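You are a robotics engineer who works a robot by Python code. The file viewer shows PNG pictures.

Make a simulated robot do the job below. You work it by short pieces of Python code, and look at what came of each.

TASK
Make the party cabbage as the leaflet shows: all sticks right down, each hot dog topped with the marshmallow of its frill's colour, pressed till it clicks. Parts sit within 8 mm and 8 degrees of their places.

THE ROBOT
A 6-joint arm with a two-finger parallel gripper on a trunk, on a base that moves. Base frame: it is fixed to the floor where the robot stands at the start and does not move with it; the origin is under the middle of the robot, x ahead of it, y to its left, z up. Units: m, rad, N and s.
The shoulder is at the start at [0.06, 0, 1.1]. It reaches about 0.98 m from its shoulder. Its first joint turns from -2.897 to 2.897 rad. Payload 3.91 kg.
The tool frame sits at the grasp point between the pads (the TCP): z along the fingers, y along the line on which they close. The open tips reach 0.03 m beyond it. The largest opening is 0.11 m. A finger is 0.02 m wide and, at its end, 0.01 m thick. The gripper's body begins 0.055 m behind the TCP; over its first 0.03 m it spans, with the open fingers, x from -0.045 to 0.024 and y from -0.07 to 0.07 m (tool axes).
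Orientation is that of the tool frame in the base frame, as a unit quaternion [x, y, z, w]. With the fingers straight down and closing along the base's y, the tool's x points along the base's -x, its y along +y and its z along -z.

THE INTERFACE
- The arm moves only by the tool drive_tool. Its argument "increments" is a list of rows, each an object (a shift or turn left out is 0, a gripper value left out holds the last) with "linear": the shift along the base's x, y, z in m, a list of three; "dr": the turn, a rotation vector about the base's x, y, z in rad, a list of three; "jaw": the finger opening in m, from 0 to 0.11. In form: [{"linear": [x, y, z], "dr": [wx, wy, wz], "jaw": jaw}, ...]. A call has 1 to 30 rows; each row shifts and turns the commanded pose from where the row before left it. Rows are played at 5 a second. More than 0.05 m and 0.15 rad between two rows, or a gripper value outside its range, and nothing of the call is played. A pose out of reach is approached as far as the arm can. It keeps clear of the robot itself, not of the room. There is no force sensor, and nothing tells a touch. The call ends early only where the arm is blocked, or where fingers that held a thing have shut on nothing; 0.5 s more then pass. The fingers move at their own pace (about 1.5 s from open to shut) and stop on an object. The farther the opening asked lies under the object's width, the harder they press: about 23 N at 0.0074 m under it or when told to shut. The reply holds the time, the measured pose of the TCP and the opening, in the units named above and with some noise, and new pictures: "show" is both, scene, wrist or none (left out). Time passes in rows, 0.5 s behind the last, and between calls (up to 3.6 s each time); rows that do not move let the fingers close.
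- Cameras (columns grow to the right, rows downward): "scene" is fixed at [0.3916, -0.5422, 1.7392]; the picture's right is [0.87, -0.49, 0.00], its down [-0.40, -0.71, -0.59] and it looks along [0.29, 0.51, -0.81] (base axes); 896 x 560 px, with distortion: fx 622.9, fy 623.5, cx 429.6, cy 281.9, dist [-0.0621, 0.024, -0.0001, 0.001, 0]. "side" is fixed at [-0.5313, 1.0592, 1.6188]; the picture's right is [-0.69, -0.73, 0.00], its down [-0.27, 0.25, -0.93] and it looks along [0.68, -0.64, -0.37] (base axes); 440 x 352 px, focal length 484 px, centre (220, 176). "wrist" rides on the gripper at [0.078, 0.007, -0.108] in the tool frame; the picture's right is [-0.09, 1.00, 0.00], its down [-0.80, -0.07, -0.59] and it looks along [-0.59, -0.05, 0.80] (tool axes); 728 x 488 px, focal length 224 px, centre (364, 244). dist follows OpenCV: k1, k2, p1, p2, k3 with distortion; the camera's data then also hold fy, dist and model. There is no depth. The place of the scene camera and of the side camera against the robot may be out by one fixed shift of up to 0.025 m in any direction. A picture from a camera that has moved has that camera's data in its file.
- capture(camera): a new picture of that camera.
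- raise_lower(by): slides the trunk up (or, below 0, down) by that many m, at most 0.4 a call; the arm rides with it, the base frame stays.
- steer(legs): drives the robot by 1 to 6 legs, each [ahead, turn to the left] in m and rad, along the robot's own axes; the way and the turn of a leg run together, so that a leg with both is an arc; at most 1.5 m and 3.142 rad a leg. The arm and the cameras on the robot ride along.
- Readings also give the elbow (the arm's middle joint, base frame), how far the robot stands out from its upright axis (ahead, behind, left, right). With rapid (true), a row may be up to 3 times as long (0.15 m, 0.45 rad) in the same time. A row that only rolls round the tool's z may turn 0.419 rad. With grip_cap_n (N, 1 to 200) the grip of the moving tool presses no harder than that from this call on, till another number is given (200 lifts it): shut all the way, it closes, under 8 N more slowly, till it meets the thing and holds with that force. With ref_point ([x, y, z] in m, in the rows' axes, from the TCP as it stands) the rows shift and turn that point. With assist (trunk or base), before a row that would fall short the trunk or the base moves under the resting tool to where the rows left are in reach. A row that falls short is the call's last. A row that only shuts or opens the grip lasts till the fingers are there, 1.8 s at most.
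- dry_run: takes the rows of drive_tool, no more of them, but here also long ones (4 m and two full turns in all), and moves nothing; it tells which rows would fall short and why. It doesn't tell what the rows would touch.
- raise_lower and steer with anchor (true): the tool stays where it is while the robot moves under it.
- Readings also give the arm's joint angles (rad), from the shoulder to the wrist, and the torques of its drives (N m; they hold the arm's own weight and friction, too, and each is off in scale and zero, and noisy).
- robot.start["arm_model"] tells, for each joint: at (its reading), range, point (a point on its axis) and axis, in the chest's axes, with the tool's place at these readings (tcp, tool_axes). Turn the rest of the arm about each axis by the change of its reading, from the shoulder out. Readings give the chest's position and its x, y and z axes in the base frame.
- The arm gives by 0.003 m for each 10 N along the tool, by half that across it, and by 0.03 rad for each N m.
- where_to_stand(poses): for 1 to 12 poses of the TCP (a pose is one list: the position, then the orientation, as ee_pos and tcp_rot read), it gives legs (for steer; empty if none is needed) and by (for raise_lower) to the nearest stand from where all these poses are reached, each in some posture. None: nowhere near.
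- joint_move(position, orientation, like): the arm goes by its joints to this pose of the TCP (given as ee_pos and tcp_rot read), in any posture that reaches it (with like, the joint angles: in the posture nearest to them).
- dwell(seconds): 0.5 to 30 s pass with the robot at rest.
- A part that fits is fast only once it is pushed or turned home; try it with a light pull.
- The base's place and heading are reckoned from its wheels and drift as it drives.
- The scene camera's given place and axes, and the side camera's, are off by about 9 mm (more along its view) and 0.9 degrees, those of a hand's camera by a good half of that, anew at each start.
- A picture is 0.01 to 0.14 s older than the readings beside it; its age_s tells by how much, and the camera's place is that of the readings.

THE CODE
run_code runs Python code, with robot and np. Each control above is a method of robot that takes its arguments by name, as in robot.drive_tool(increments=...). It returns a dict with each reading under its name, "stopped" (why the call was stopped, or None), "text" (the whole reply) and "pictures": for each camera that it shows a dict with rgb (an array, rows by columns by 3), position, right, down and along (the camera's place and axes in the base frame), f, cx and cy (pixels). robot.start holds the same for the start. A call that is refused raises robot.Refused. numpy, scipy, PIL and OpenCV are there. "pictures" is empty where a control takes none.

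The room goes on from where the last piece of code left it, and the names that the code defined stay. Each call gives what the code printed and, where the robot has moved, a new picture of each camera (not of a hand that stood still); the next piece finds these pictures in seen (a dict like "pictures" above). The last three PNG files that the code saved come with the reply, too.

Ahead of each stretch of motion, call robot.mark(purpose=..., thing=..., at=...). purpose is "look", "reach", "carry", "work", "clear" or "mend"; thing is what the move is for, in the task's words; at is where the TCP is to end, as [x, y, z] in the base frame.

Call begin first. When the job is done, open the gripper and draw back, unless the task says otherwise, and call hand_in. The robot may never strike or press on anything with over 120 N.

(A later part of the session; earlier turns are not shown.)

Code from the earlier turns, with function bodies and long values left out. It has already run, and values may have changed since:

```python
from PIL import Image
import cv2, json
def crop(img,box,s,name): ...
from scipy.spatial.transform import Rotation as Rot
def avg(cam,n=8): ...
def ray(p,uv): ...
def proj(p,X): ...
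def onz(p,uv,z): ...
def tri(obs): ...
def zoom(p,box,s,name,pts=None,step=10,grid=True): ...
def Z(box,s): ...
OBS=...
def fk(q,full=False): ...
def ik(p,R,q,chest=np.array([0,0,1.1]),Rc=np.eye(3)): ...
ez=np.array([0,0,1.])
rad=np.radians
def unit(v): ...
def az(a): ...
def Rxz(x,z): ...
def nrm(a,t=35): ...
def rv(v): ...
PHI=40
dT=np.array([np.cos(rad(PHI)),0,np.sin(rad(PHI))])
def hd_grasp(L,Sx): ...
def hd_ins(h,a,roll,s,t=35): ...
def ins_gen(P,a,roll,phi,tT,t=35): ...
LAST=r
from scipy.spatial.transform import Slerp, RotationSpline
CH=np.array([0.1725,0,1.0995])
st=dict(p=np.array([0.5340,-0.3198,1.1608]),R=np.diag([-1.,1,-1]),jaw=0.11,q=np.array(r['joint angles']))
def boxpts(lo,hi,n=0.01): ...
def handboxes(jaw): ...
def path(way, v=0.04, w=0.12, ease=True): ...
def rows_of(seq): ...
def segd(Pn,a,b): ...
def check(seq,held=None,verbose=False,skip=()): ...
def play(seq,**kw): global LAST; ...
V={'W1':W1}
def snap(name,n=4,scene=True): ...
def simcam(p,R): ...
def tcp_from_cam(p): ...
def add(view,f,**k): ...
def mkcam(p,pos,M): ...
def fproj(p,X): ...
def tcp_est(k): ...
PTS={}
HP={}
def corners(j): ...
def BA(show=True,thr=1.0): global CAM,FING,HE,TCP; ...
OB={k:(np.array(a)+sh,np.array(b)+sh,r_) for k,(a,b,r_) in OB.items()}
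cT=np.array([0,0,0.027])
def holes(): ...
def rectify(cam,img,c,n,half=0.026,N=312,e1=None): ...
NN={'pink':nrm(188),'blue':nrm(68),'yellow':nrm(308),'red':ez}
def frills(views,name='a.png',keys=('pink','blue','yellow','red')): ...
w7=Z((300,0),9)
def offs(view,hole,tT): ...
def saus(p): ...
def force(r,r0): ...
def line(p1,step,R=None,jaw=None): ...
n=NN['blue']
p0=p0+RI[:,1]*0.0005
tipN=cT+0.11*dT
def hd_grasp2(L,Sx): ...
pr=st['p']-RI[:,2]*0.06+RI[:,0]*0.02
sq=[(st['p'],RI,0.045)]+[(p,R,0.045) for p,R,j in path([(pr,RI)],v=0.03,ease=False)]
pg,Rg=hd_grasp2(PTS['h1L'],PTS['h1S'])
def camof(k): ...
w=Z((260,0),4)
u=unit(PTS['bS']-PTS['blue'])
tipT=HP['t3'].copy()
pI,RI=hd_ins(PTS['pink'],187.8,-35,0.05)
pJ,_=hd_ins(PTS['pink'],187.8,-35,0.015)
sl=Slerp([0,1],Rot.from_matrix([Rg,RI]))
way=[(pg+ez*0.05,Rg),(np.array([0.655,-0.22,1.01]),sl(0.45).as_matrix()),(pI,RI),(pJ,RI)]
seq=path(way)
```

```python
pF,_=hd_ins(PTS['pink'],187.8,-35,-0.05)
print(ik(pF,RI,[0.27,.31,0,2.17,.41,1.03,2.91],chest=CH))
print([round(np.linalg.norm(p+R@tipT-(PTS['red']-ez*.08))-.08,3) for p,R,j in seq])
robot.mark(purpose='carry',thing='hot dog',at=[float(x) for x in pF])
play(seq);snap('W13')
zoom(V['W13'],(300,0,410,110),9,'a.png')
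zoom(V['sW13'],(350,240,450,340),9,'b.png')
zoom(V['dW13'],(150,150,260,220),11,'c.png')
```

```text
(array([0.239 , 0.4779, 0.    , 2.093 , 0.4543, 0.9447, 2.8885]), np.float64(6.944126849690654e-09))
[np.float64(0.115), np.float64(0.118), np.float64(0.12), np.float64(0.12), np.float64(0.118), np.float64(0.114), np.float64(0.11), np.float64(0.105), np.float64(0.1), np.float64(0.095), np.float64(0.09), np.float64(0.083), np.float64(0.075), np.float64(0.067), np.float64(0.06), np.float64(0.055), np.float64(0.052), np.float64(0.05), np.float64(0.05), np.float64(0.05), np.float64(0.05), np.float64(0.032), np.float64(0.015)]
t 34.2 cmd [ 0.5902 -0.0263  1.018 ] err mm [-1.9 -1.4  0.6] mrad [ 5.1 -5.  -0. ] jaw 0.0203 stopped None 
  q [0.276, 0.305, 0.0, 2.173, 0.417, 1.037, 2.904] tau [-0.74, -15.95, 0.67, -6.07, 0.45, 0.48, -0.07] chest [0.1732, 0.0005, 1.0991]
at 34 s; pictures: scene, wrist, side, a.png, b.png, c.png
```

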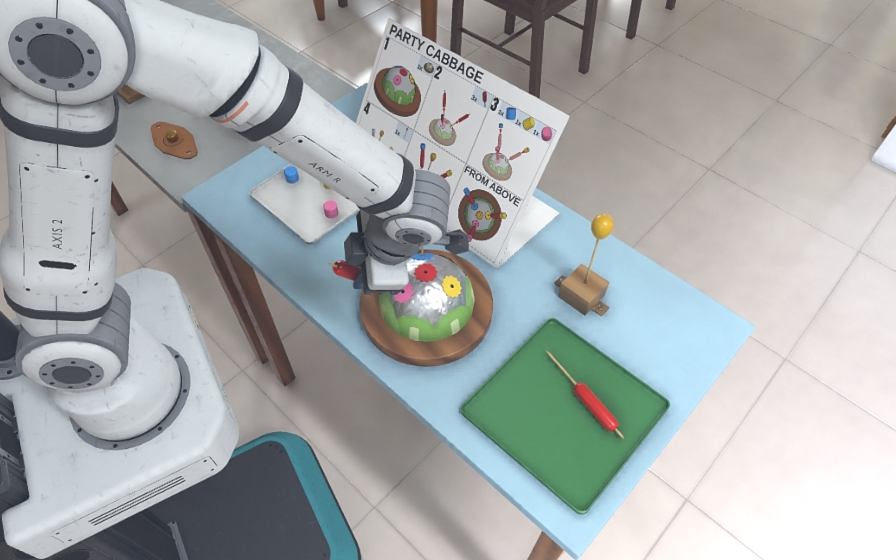

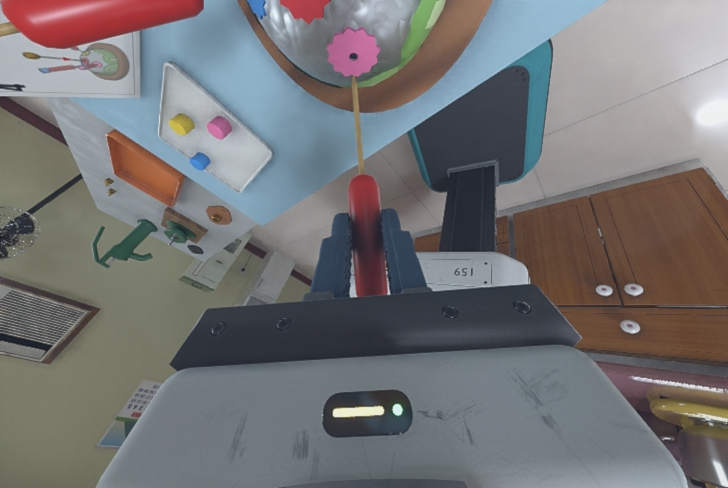

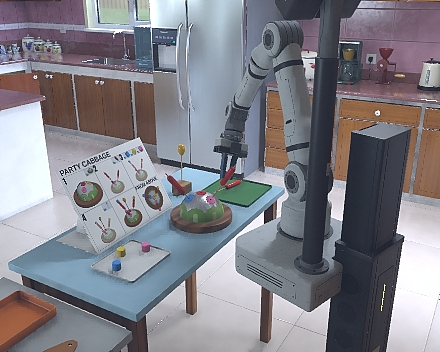

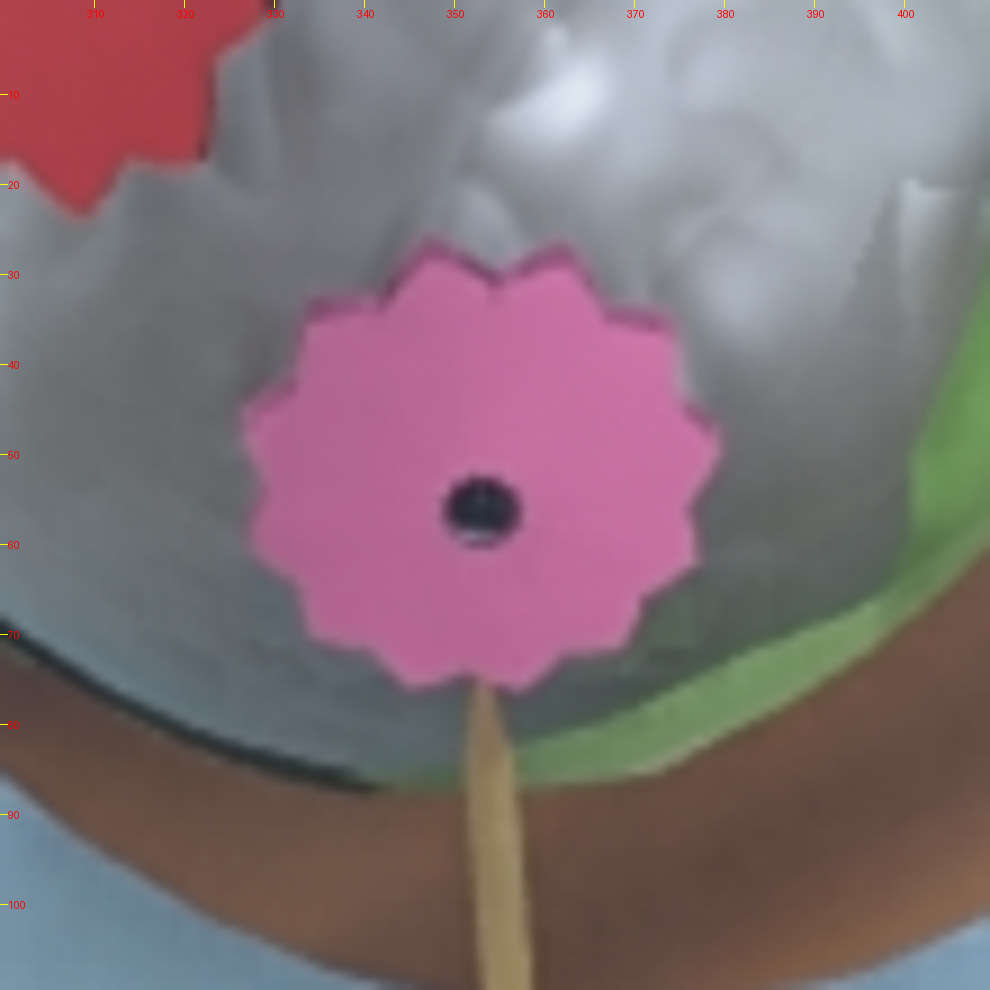

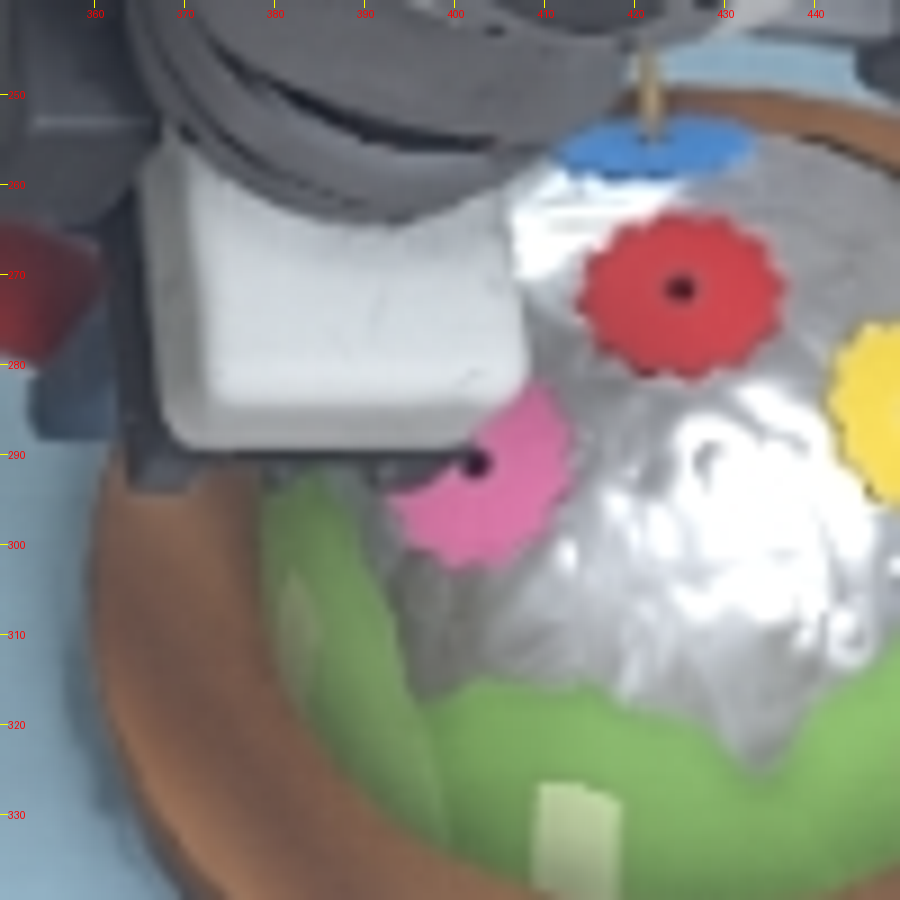

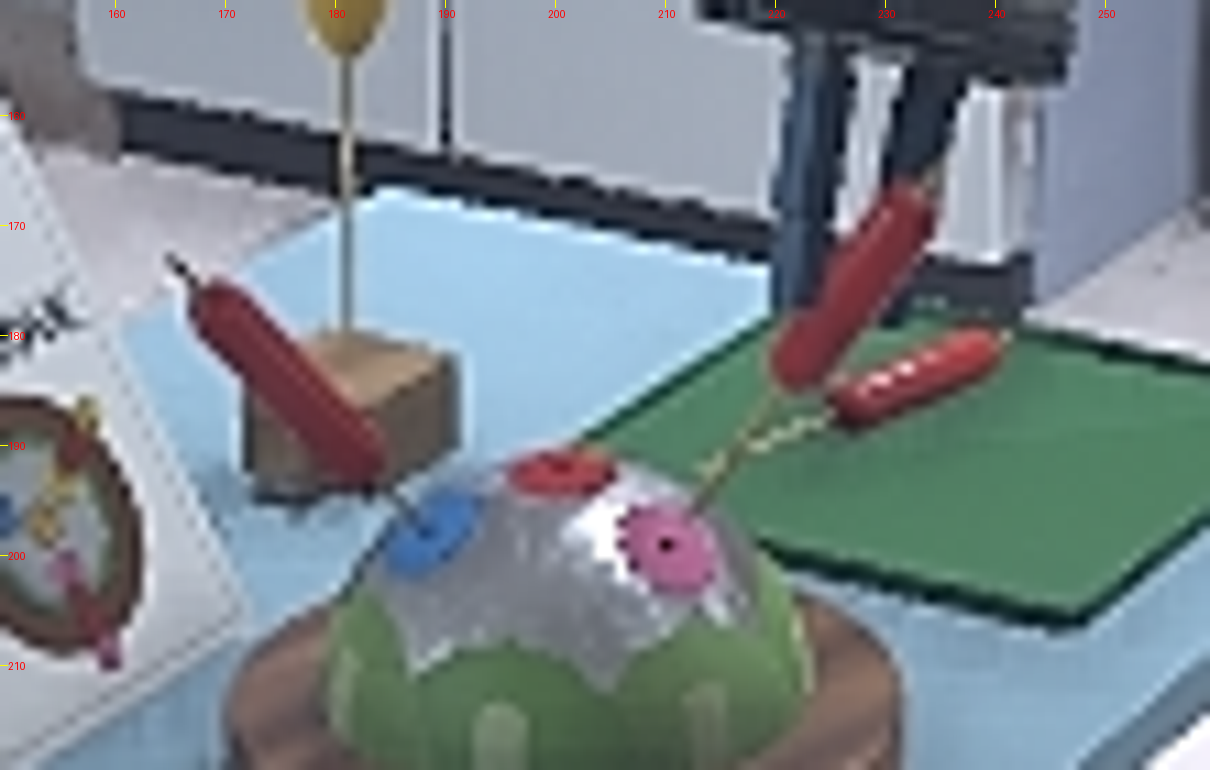

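```python
add('W13',w7,pink=(482,511));add('SD',Z((150,150),11),bS=(163,251),ba=(374,482),bb=(196,285))
BA(['pink','t3','bS','ba'])
def near_ray_tool(uv,X):
    v=HE[1]@unit([(uv[0]-364-FING[2])/224,(uv[1]-244-FING[3])/224,1]);return HE[0]+v*((X-HE[0])@v)
t1=near_ray_tool(w7(482,670),HP['t3']);print(t1)
s,e=offs('W13','pink',t1)
n=NN['pink'];p0=st['p']+e-n*s;r0=LAST;v0=saus(V['W13'])[0]
check(line(p0-n*0.052,0.01))
assert np.linalg.norm(e)<0.003
def insert(name):
    r=play([(p0+n*d,RI,0.0) for d in (0.009,0.004,0.0,-0.004,-0.009,-0.015)],show='wrist');F=force(r,r0);sv=saus(r['pictures']['wrist']);print(F.round(1),sv,v0)
    zoom(r['pictures']['wrist'],(280,40,440,240),5,'a.png')
    if np.linalg.norm(F)>4 or abs(sv[0]-v0)>0.8: print('halt');return
    robot.mark(purpose='work',thing='hot dog',at=[float(x) for x in p0-n*0.046])
    r=play([(p0-n*d,RI,0.0) for d in (0.021,0.028,0.035,0.041,0.045,0.048,0.051)]);F=force(r,r0);snap(name,2)
    print('F',F.round(1),'axial',(F@-n).round(1),saus(V[name]),'depth',((p0-tcp_est(name)[0])@n).round(4))
    zoom(V[name],(280,40,440,240),5,'b.png')
insert('W14')
```

```text
rms 0.4 he [  3.   -2.2   2.4 -13.3   2.3   9.9] +- [0.4 0.3 0.6 1.5 1.8 1.4] 
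sc [ 24.    6.6 -31.8   8.4   4.7  -2.1] sd [  8.   -4.4 -10.4  -0.1  -0.1   1. ] fing [ 0.0003 -0.0015 -0.4556 -0.4562]
[('h1b', 'SC', [1.1, 0.3]), ('fing0', 'W2', [1.0, 1.8]), ('fing0', 'W2', [-0.9, 3.0]), ('fing0', 'W3', [1.1, -0.3]), ('fing0', 'W3', [1.7, -2.0]), ('fing0', 'W3', [-1.1, 0.1]), ('fing0', 'W3', [-1.3, -0.3]), ('fing0', 'W4', [1.3, 0.5]), ('fing0', 'W4', [-1.2, 0.3])]
pink [ 0.6557 -0.0069  0.894 ] [0.3 0.5 0.9]
bS [0.7515 0.1193 1.0027] [0.8 1.5 1.2]
ba [0.7265 0.0592 0.9149] [1.1 1.7 2.5]
t3 [0.0849 0.0004 0.0952] [0.3 0.3 1. ]
{'W9': [-0.4, 0.2, -0.0, 0.1, 0.1, -0.2], 'W10': [-0.4, -0.2, 0.2, 1.0, 0.8, -0.3], 'W11': [0.0, 0.2, 0.2, 0.2, -0.2, 0.4], 'W13': [1.1, 0.1, -0.1, 0.0, -0.6, -0.1]}
[0.0846 0.0004 0.0952]
gap 0.0147 lateral mm [-1.32 -0.18 -0.93] tool y 0.93
n 7 qend [0.24 0.48 0.   2.09 0.46 0.94 2.89] max dq [0.01 0.03 0.   0.01 0.01 0.02 0.  ]
{'cabbage': (0.045, 'fR', 6)}
t 36.0 cmd [ 0.6057 -0.0241  0.9928] err mm [-6.3 -1.   7.2] mrad [16.1 13.5 12.7] jaw 0.0204 stopped None 
  q [0.264, 0.379, 0.0, 2.138, 0.426, 1.025, 2.894] tau [-1.98, -8.98, 0.5, -8.84, 1.11, -4.65, 0.16] chest [0.1699, 0.0011, 1.0991]
[ 17.6   0.6 -25.9] (np.float64(180.68), (np.int64(350), np.int64(377))) 174.32
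halt
at 36 s; pictures: scene, wrist, side, a.png
```

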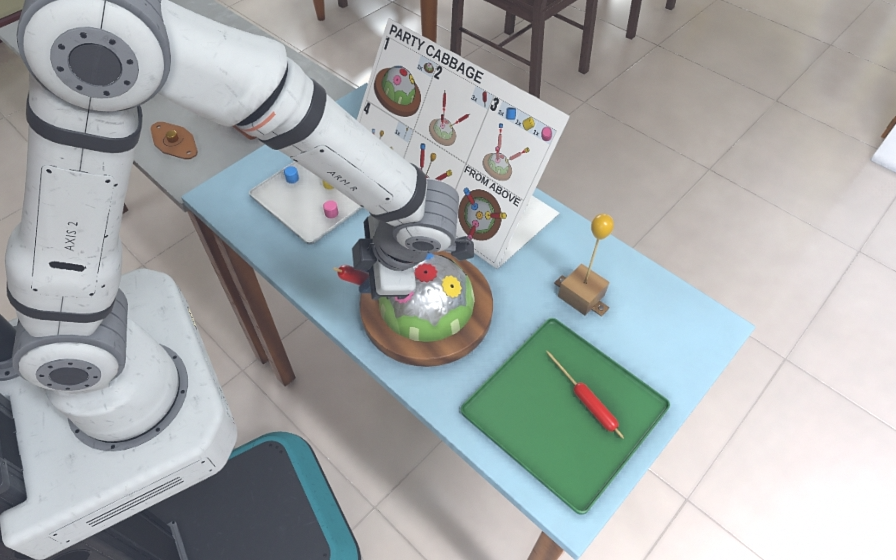

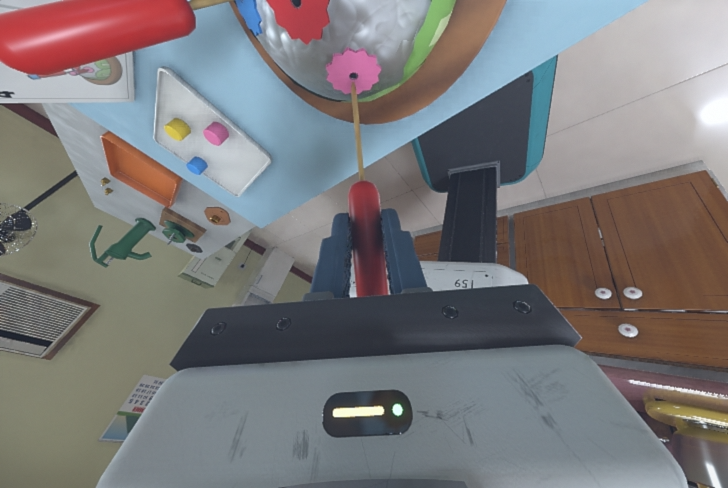

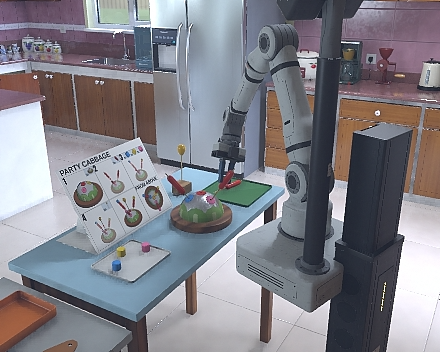

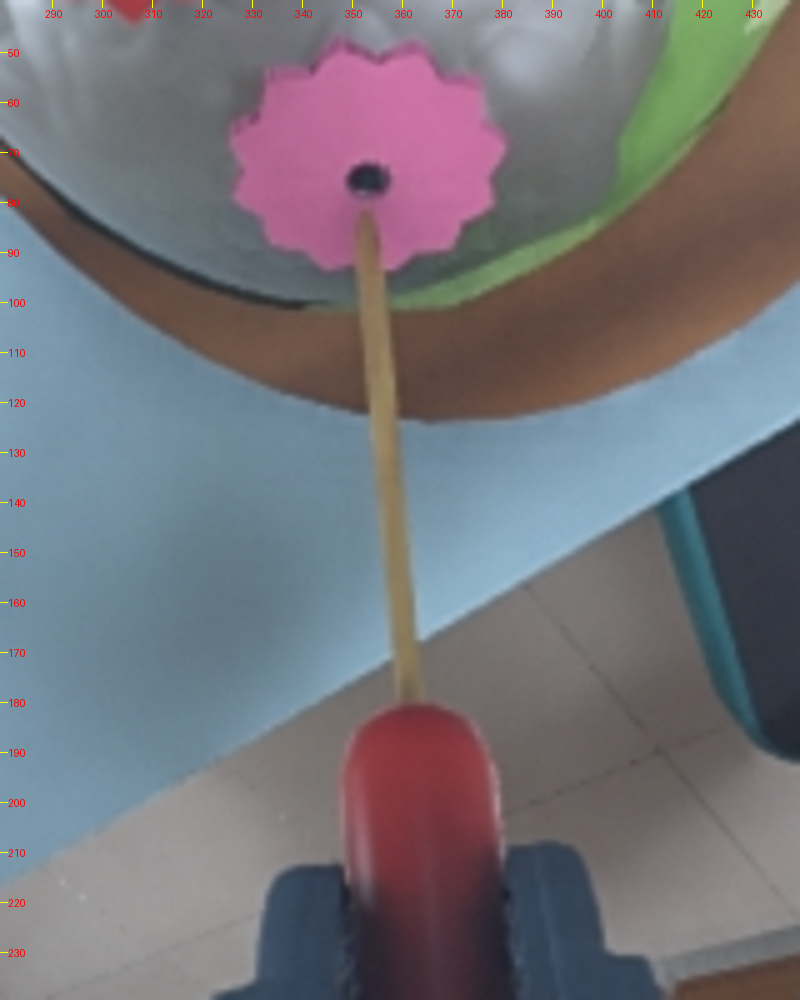

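```python
snap('W14',4)
zoom(V['W14'],(320,40,390,110),14,'a.png')
zoom(V['dW14'],(190,160,245,215),18,'b.png')
im=np.hstack([V[k]['rgb'][235:375,325:505] for k in('sW13','sW14')]);Image.fromarray(im).resize((1440,560),Image.BICUBIC).save('c.png')
c=camof('W14');print('pred hole',fproj(c,PTS['pink']),'W13',fproj(camof('W13'),PTS['pink']),OBS['pink']['W13'])
for k in('W7','W13','W14'):
    p,R=tcp_from_cam(V[k]);cm=V[k]['cmd'];rd=V[k]['read'];pf,Rf=fk(np.array(rd['joint angles']));pf=pf+np.array(rd['chest position'])
    print(k,V[k]['age_s'],'tip err cam',(p+R@t1-cm['p']-cm['R']@t1)*1e3,'fk',(pf+Rf@t1-cm['p']-cm['R']@t1)*1e3,'read',(np.array(rd['ee_pos'])+Rot.from_quat(rd['tcp_rot']).apply(t1)-cm['p']-cm['R']@t1)*1e3)
print(LAST['text'])
g=lambda k:cv2.cvtColor(V[k]['rgb'][305:375,350:505],cv2.COLOR_RGB2GRAY).astype(np.float32)
print(cv2.phaseCorrelate(g('SC'),g('sW14')),cv2.phaseCorrelate(g('SC'),g('sW13')))
```

```text
pred hole [353.7919  74.9904] W13 [352.1237  54.2594] [353.0556  56.2778]
W7 0.11 tip err cam [ 0.1411  0.368  -1.0872] fk [-0.4688 -0.1321 -1.1142] read [-0.4762 -0.1284 -1.3297]
W13 0.09 tip err cam [0.5821 0.777  1.0839] fk [0.6269 0.4693 2.0288] read [-1.3473 -0.8536  0.9513]
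W14 0.087 tip err cam [-8.712   3.0775  6.8071] fk [-8.8714  2.7867  5.7562] read [-8.116   1.5123  6.7699]
time: 36.0
ee_pos: [0.5994, -0.0251, 1.0]
tcp_rot: [0.957, -0.151, -0.147, -0.2]
gripper_width: 0.0204
joint angles: [0.264, 0.379, 0.0, 2.138, 0.426, 1.025, 2.894]
joint torques: [-1.98, -8.98, 0.5, -8.84, 1.11, -4.65, 0.16]
elbow: [0.4107, -0.0496, 1.4565]
joints allow a turn about the tool's z of: [0.0, -5.76]
trunk travel left (down, up): [-0.525, 0.085]
robot x, y, heading: [0.1708, -0.001, 0.002]
stands out: [0.549, 0.26, 0.263, 0.263]
chest position: [0.1699, 0.0011, 1.0991]
chest axes: [[1.0, -0.0002, 0.003], [0.0002, 1.0, 0.0001], [-0.003, -0.0001, 1.0]]
((-0.022938659717667065, 0.024944562252990465), 0.9751956626772881) ((-0.0468920551950589, 0.018494989682558582), 0.9888088080618117)
at 36 s; pictures: a.png, b.png, c.png
```

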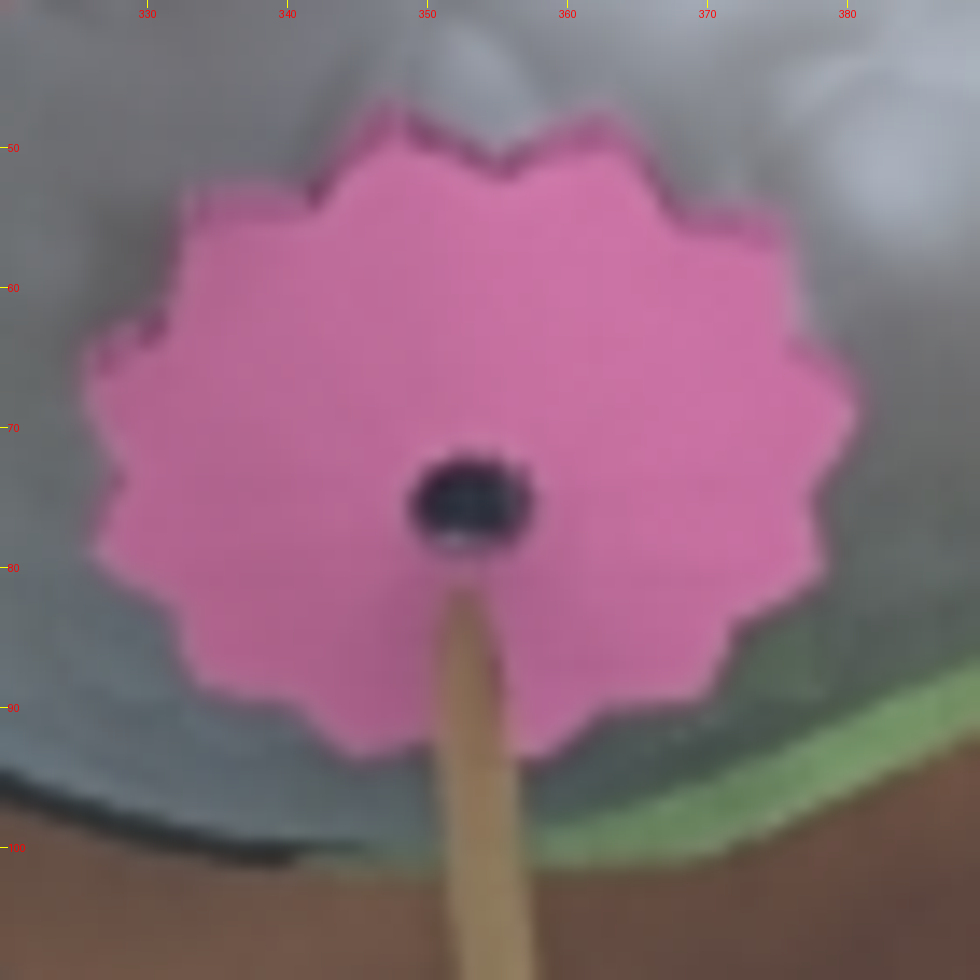

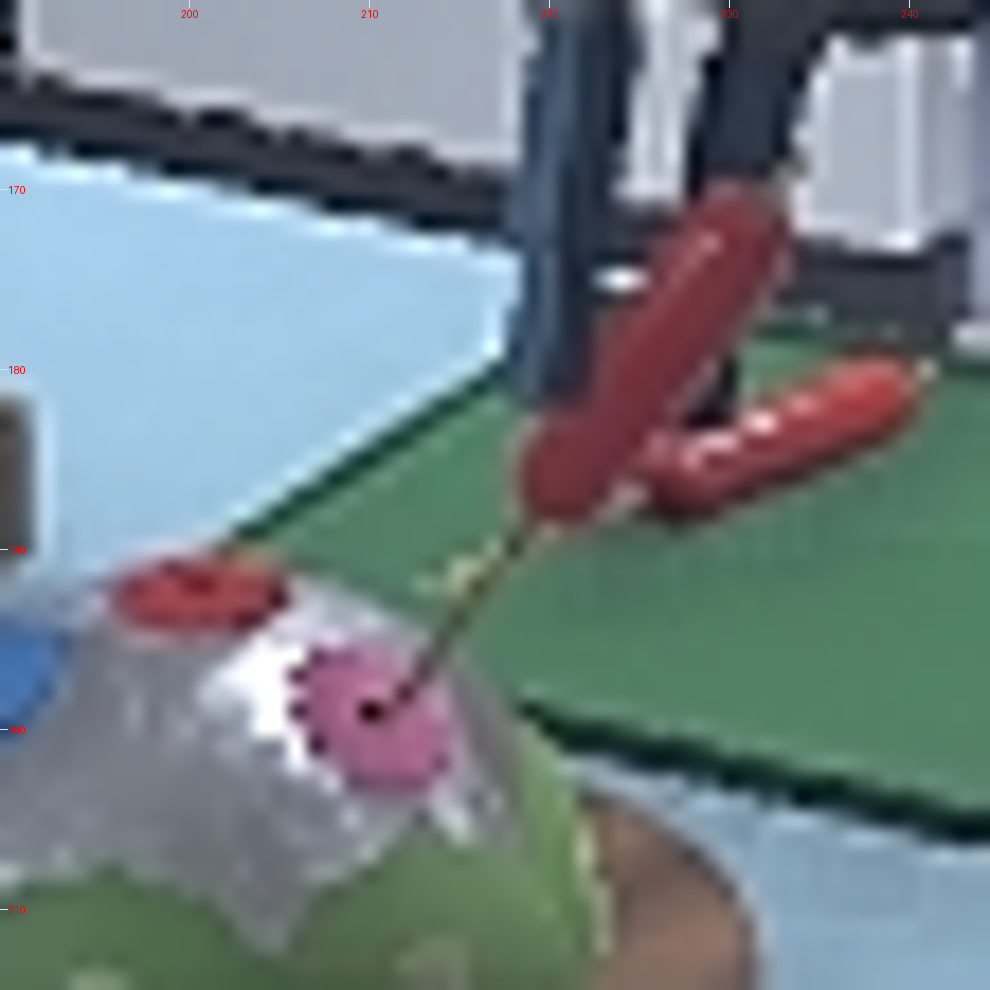

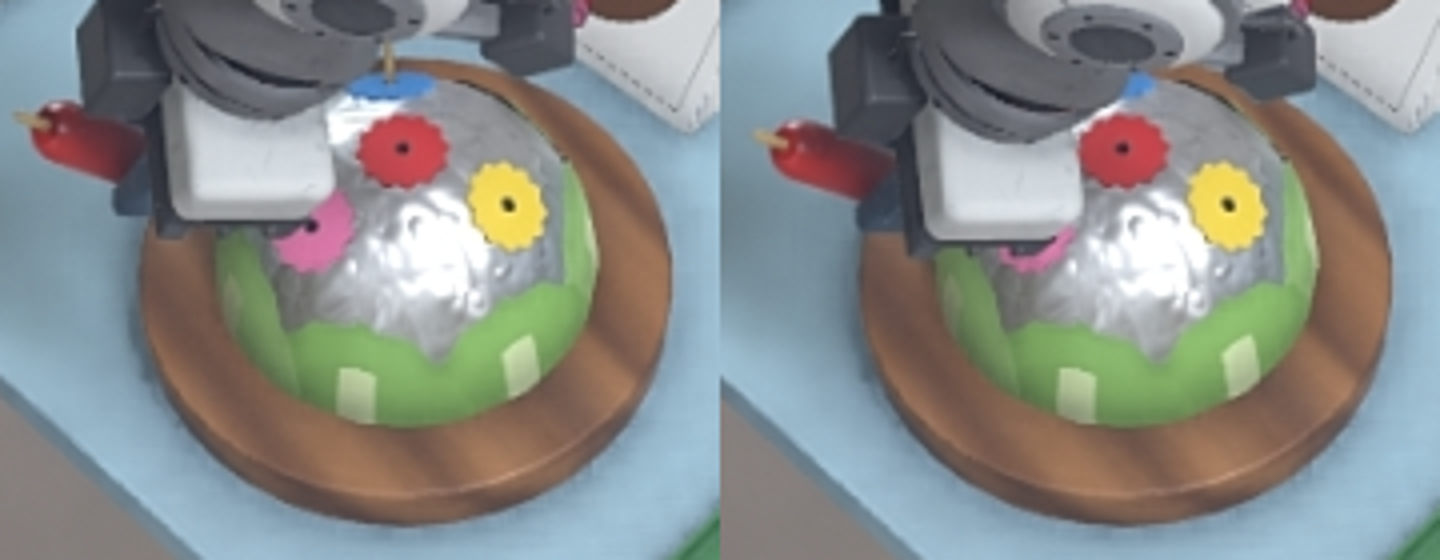

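```python
w=Z((320,40),14);add('W14',w,pink=(471,503));del OBS['pink']['W13']
BA(['pink','t3'])
def onplane(c,uv,P0,nn):
    v=ray(c,uv);return c['position']+v*((P0-c['position'])@nn)/(v@nn)
p,R=TCP['W14'];X=onplane(CAM['W14'],w(463,578),PTS['pink'],n);print('tip-hole',(X-PTS['pink'])*1e3,'tip tool',R.T@(X-p),'by slide',near_ray_tool(w(463,578),HP['t3']-dT*.0055),HP['t3']-dT*.0055)
print('stick side view',fproj(CAM['SD'],X),Z((190,160),18)(404,694),fproj(CAM['SD'],PTS['pink']),Z((190,160),18)(372,712))
t1=(R.T@(X-p)+near_ray_tool(w(463,578),HP['t3']-dT*.0055))/2
p0=PTS['pink']-RI@t1;print('p0',p0,'lateral change',((p0-st['p'])-n*((p0-st['p'])@n))*1e3,'axial',(p0-st['p'])@n)
```

```text
rms 0.41 he [ 2.6 -1.3  2.5 -9.5  2.3 10.9] +- [0.4 0.3 0.6 1.6 1.8 1.5] 
sc [ 19.    9.9 -29.7   4.5   0.8  -4.4] sd [ 2.1 -2.  -6.   0.6  1.   2.6] fing [ 0.0001 -0.0015 -0.4009 -0.321 ]
[('h1b', 'SC', [1.1, 0.3]), ('t3', 'SCW5', [-1.1, -0.1]), ('fing0', 'W2', [0.6, 1.3]), ('fing0', 'W2', [-1.0, 2.7]), ('fing0', 'W3', [1.2, -2.4]), ('fing0', 'W3', [-1.4, 0.1]), ('fing0', 'W3', [-1.6, -0.7]), ('fing0', 'W4', [-1.5, 0.3]), ('fing1', 'W2', [1.3, -0.1])]
pink [ 0.6556 -0.0063  0.8933] [0.3 0.5 0.8]
t3 [0.0846 0.0005 0.0957] [0.3 0.3 1. ]
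{'W9': [-0.4, 0.3, -0.1, 0.1, 0.2, -0.2], 'W10': [-0.6, 0.0, 0.0, 0.7, 0.8, -0.2], 'W11': [0.2, 0.1, 0.1, 0.2, -0.3, 0.4], 'W14': [0.3, -0.2, -0.2, -0.2, -0.2, -0.1]}
tip-hole [-3.2011  3.0541 -1.922 ] tip tool [ 0.0804 -0.0003  0.0925] by slide [ 0.0804 -0.0003  0.0922] [0.0804 0.0005 0.0922]
stick side view [210.1088 200.1511] [211.9444 198.0556] [210.1382 199.1575] [210.1667 199.0556]
p0 [ 0.6009 -0.0251  1.0012] lateral change [ 0.6921 -0.2325  0.4573] axial 0.00973178704824853
at 36 s; pictures: none, as the robot has not moved
```

```python
robot.mark(purpose='mend',thing='hot dog',at=[float(x) for x in p0+n*0.003])
seq=line(p0+n*0.0035,0.004);seq+=[seq[-1]]
r0=play(seq);snap('W15',4)
zoom(V['W15'],(320,40,390,110),14,'a.png')
zoom(V['dW15'],(190,160,245,215),18,'b.png')
def tiperr(k,t):
    p,R=tcp_from_cam(V[k]);cm=V[k]['cmd'];rd=V[k]['read'];pf,Rf=fk(np.array(rd['joint angles']));pf=pf+np.array(rd['chest position'])
    print(k,'tip err cam',((p+R@t-cm['p']-cm['R']@t)*1e3).round(1),'fk',((pf+Rf@t-cm['p']-cm['R']@t)*1e3).round(1),'read',((np.array(rd['ee_pos'])+Rot.from_quat(rd['tcp_rot']).apply(t)-cm['p']-cm['R']@t)*1e3).round(1))
tiperr('W15',t1);print(saus(V['W15']),fproj(camof('W15'),PTS['pink']))
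```

```text
t 37.1 cmd [ 0.5989 -0.0254  1.0041] err mm [-1.  -0.1 -0.2] mrad [-0.4 -0.5  1.9] jaw 0.0203 stopped None 
  q [0.265, 0.351, 0.0, 2.159, 0.422, 1.007, 2.901] tau [-0.97, -15.97, 0.62, -5.87, 0.26, 0.63, -0.02] chest [0.1738, -0.0004, 1.0988]
W15 tip err cam [-0.7 -0.7 -0.9] fk [-0.1 -0.4 -0.6] read [-1.  -0.1 -0.2]
(np.float64(181.23), (np.int64(350), np.int64(377))) [350.9246  75.3396]
at 37 s; pictures: scene, wrist, side, a.png, b.png
```

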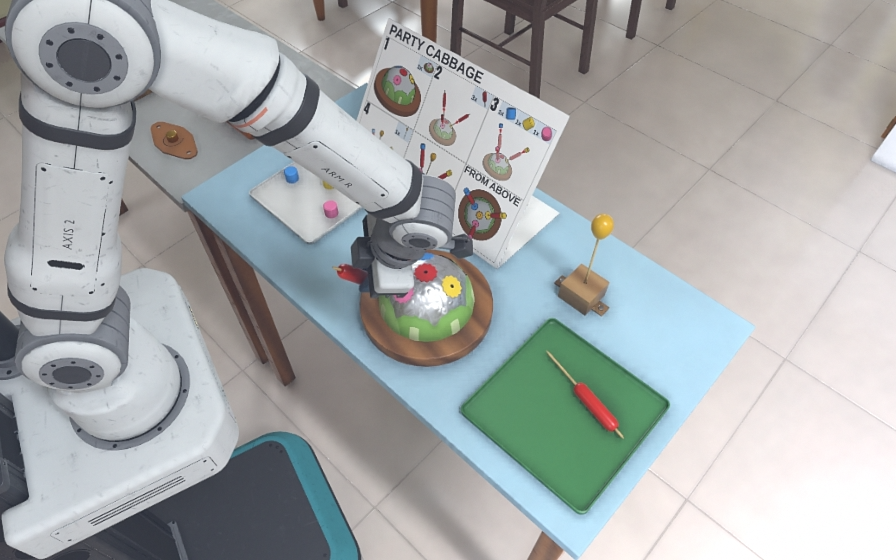

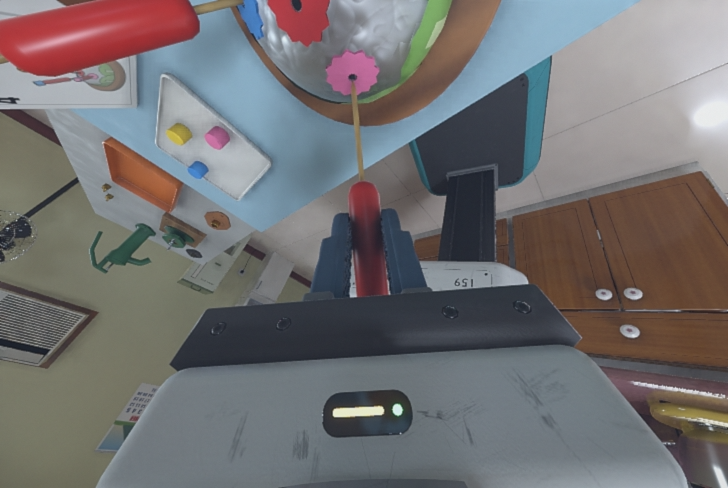

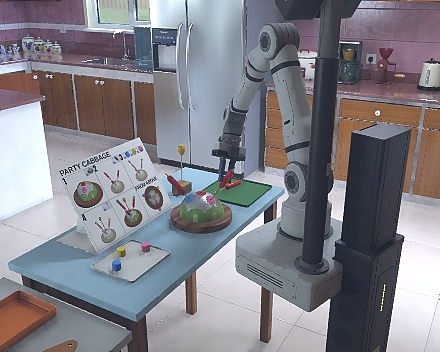

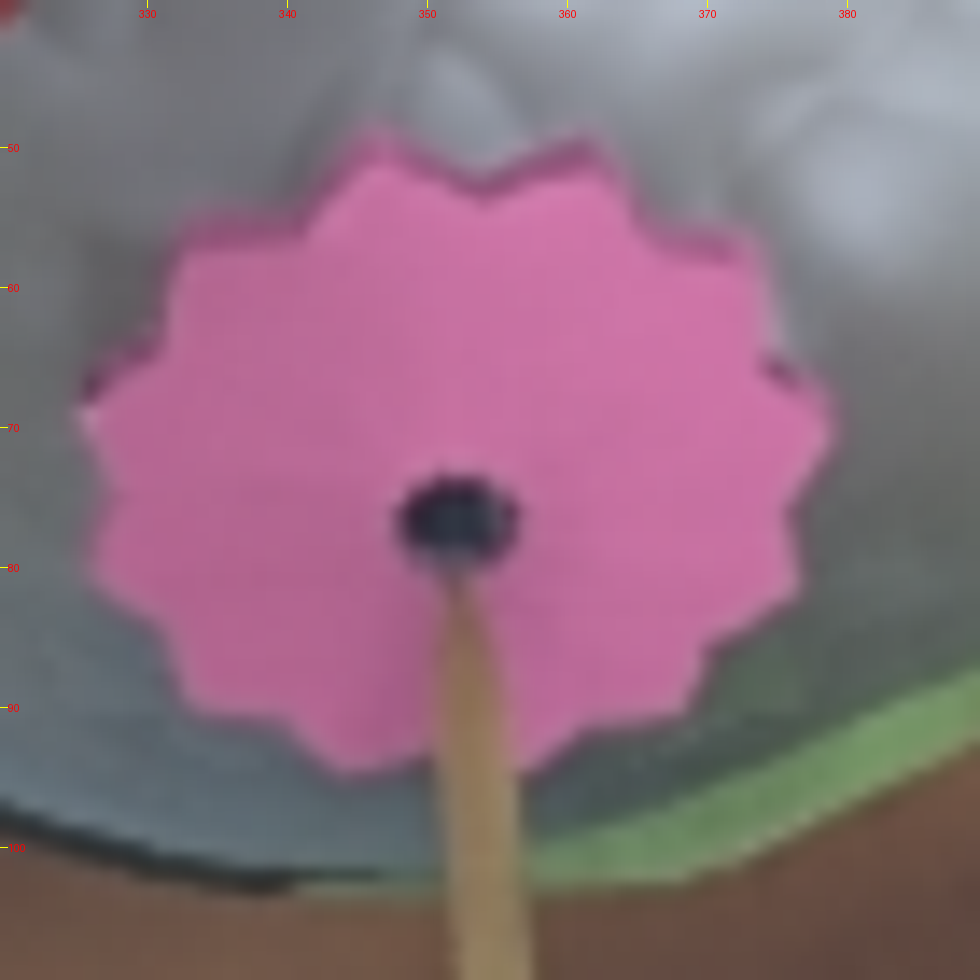

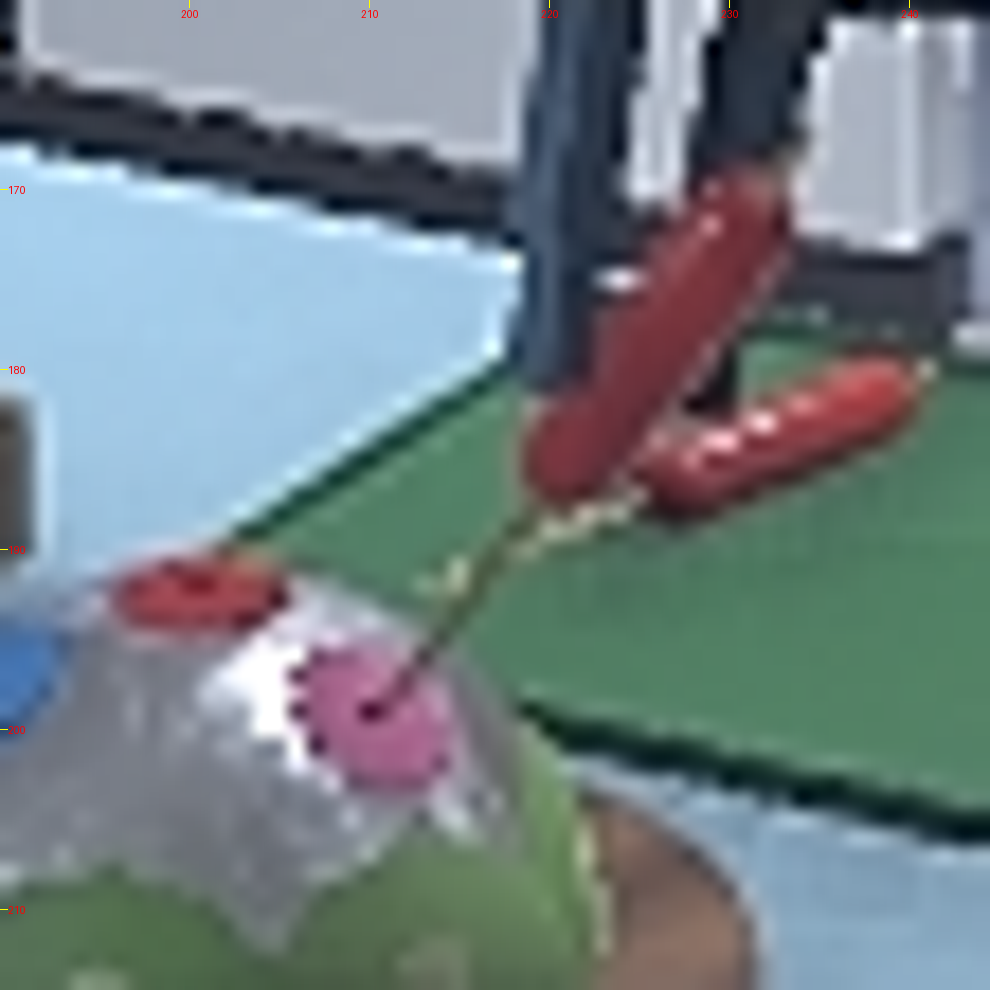

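```python
v0=saus(V['W15'])[0]
robot.mark(purpose='work',thing='hot dog',at=[float(x) for x in p0-n*0.046])
r=play(line(p0-n*0.003,0.0022));F=force(r,r0);snap('W16',3)
print(F.round(1),saus(V['W16']));tiperr('W16',t1)
zoom(V['W16'],(320,50,390,120),14,'a.png')
```

```text
t 38.0 cmd [ 0.6026 -0.0249  0.9987] err mm [ 0.4 -2.   0.2] mrad [ 0.9 -4.6  0.9] jaw 0.0203 stopped None 
  q [0.265, 0.367, 0.0, 2.152, 0.428, 0.997, 2.896] tau [-0.83, -16.6, 0.77, -5.54, 0.31, 0.51, -0.07] chest [0.1739, -0.0004, 1.0989]
[ 0.1 -0.  -0.1] (np.float64(181.22), (np.int64(350), np.int64(377)))
W16 tip err cam [-0.5 -0.9  0.3] fk [ 0.4 -1.5 -0. ] read [ 0.9 -1.9  0.4]
at 38 s; pictures: scene, wrist, side, a.png
```

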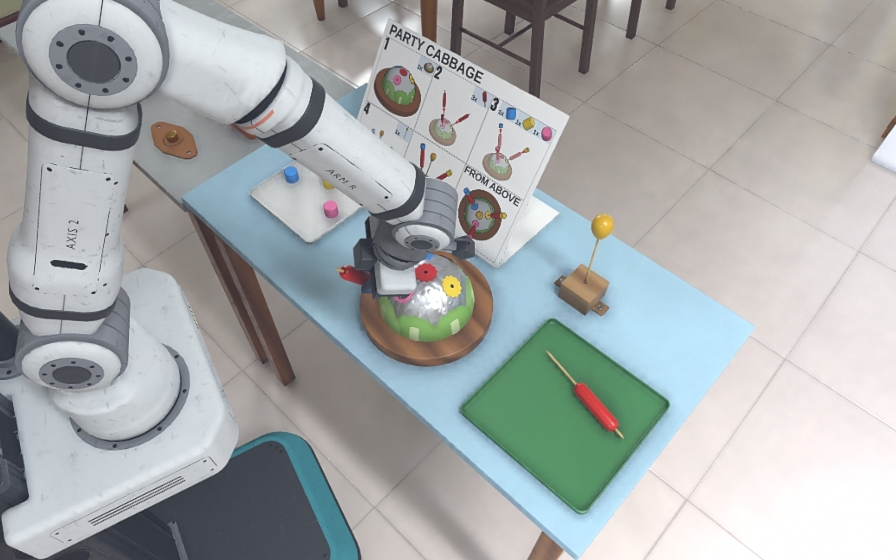

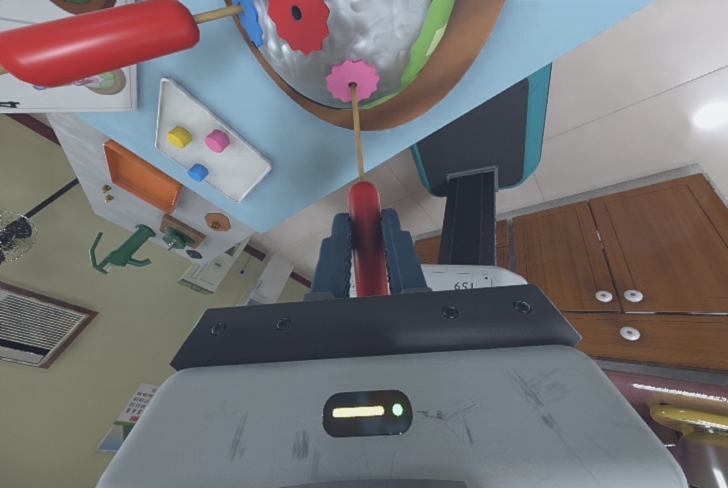

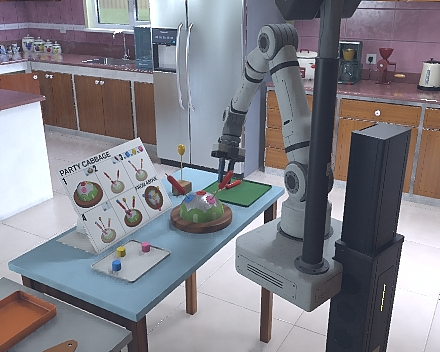

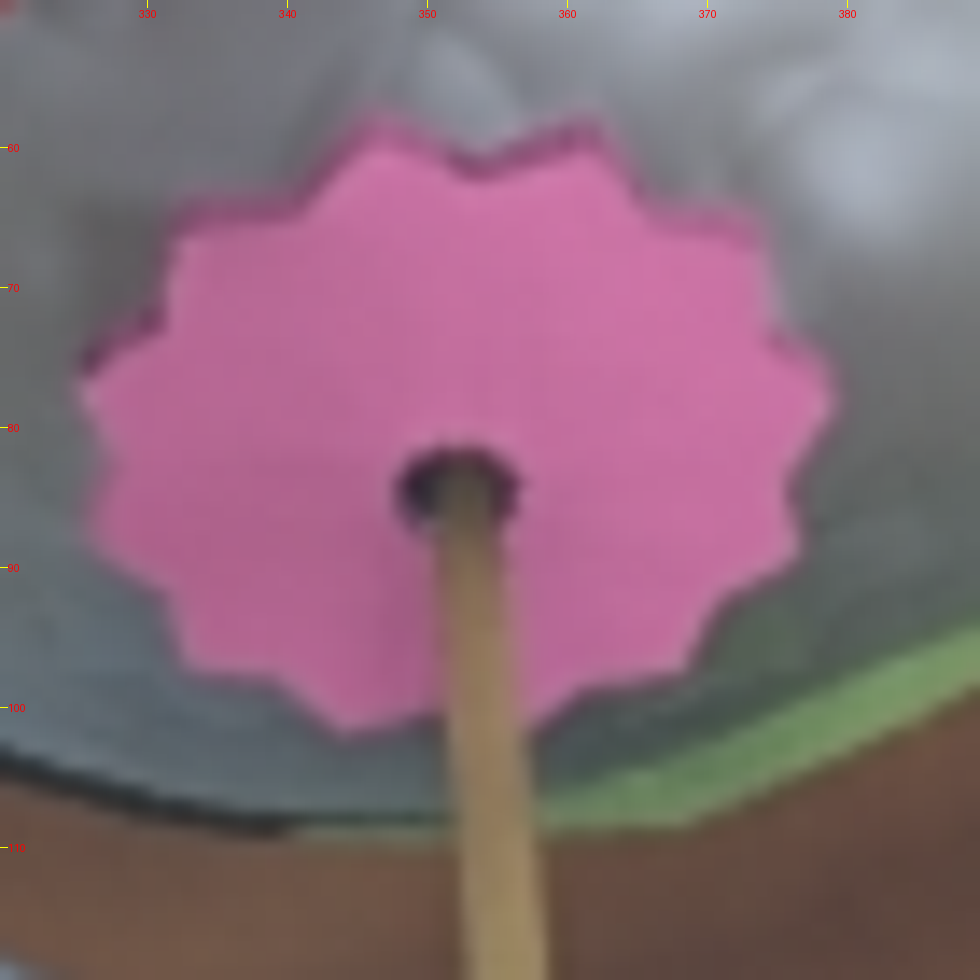

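```python
add('W15',Z((320,40),14),pink=(457,521));add('W16',Z((320,50),14),pink=(458,490))
def pushdown(name,R,final=0.0505):
    r=play([(p0-n*d,R,st['jaw']) for d in (0.006,0.009,0.012)],show='wrist');F=force(r,r0);print(F.round(1))
    if np.linalg.norm(F)>5: print('halt');snap(name,2);return
    r=play([(p0-n*d,R,st['jaw']) for d in (0.017,0.023,0.030,0.036,0.041,0.045,0.048,final)]);F=force(r,r0);snap(name,2)
    print('F',F.round(1),'axial',(F@-n).round(1),'depth',((p0-tcp_est(name)[0])@n).round(4))
pushdown('W17',RI);print(saus(V['W17']),v0)
zoom(V['W17'],(280,40,440,240),5,'a.png')
```

```text
t 39.1 cmd [ 0.6077 -0.0241  0.9914] err mm [-0.8 -0.6  0. ] mrad [ 0.6 -6.5  0.5] jaw 0.0203 stopped None 
  q [0.26, 0.389, 0.0, 2.142, 0.435, 0.984, 2.892] tau [-0.64, -15.98, 0.5, -5.33, 0.24, 0.61, 0.02] chest [0.1737, -0.0003, 1.0989]
[-0.5 -0.  -0.6]
t 40.8 cmd [ 0.6296 -0.0211  0.9598] err mm [-4.4 -0.6  5.9] mrad [4.4 0.7 3.4] jaw 0.0203 stopped None 
  q [0.241, 0.48, 0.0, 2.091, 0.452, 0.951, 2.885] tau [-2.07, -12.63, 0.67, -6.69, 0.87, -1.82, -0.04] chest [0.1715, 0.0001, 1.0986]
F [  8.5   2.2 -13.7] axial 16.2 depth 0.044
(np.float64(181.7), (np.int64(350), np.int64(377))) 181.23
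at 41 s; pictures: scene, wrist, side, a.png
```

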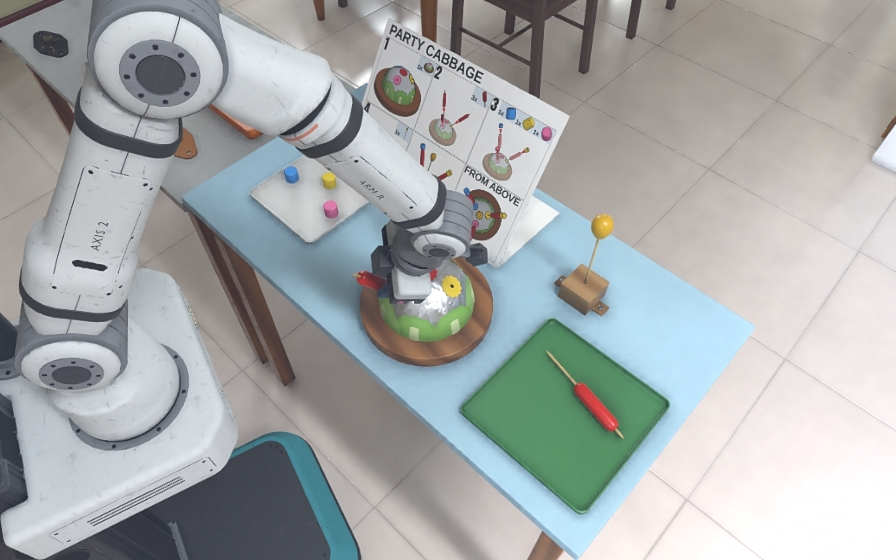

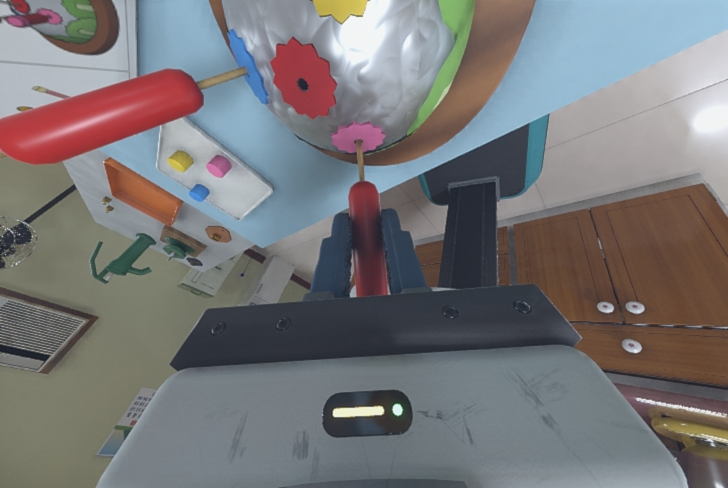

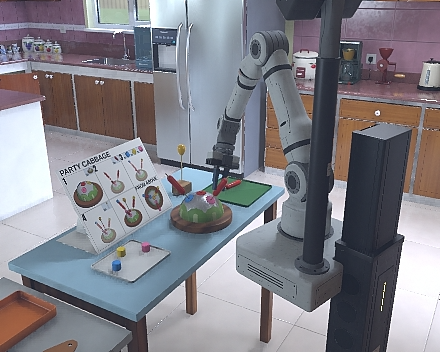

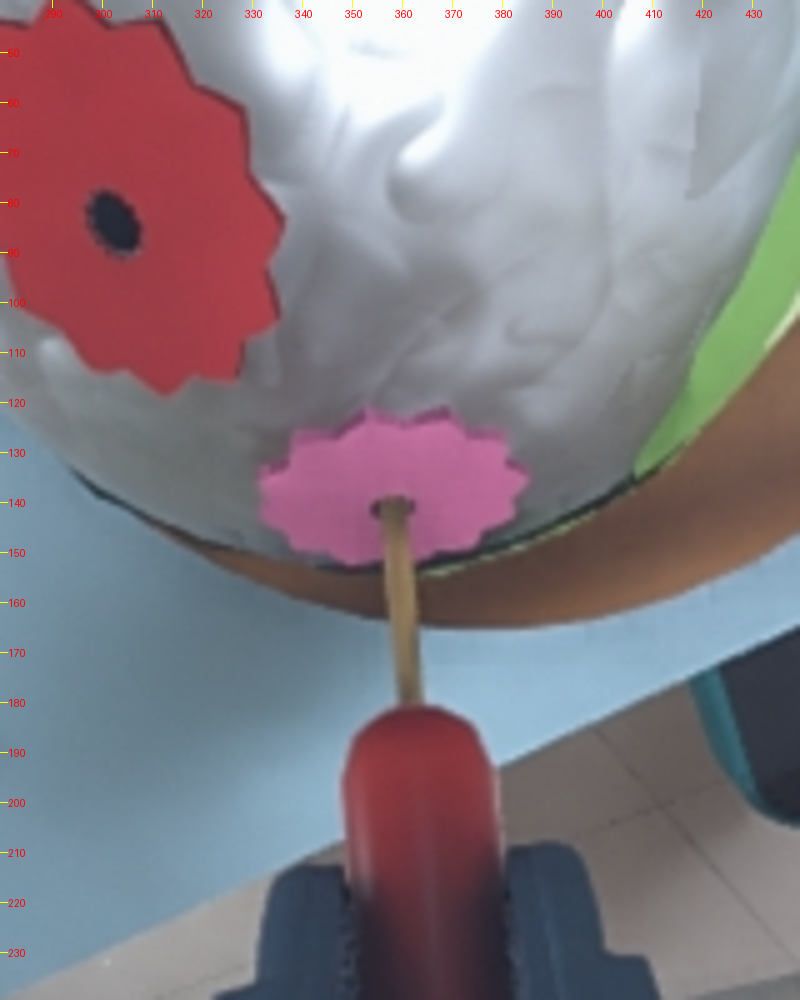

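```python
add('W17',Z((280,40),5),pink=(393,507),red=(114,222))
OB['hdblue']=(PTS['blue']+nrm(67.5,37)*.035,PTS['blue']+nrm(67.5,37)*.13,.012)
OB['hdpink']=(PTS['pink']+nrm(188,37)*.035,PTS['pink']+nrm(188,37)*.13,.012)
pe=p0-n*0.0455;pr=pe-RI[:,2]*0.06+RI[:,0]*0.02
pg,Rg=hd_grasp2(PTS['h2L'],PTS['h2S']);pg[2]=0.8344
sl=Slerp([0,1],Rot.from_matrix([RI,Rg]))
save=dict(st);st['p']=pe;st['jaw']=.045
way=[(pr,RI),(np.array([0.73,-0.16,1.02]),sl(0.4).as_matrix()),(pg+ez*0.07,sl(0.95).as_matrix()),(pg+ez*0.03,Rg)]
seq=path(way);check(seq[1:]);st.update(save)
print(robot.dry_run(increments=rows_of([(pe,RI,0)]+seq))['text'])
```

```text
n 20 qend [0.62 1.38 0.   0.61 0.52 1.63 0.79] max dq [0.03 0.09 0.   0.12 0.05 0.13 0.13]
{'hdpink': (0.031, 'fL', 0), 'table': (0.038, 'fR', 19)}
every row is in reach
at 41 s; pictures: scene, wrist, side
```

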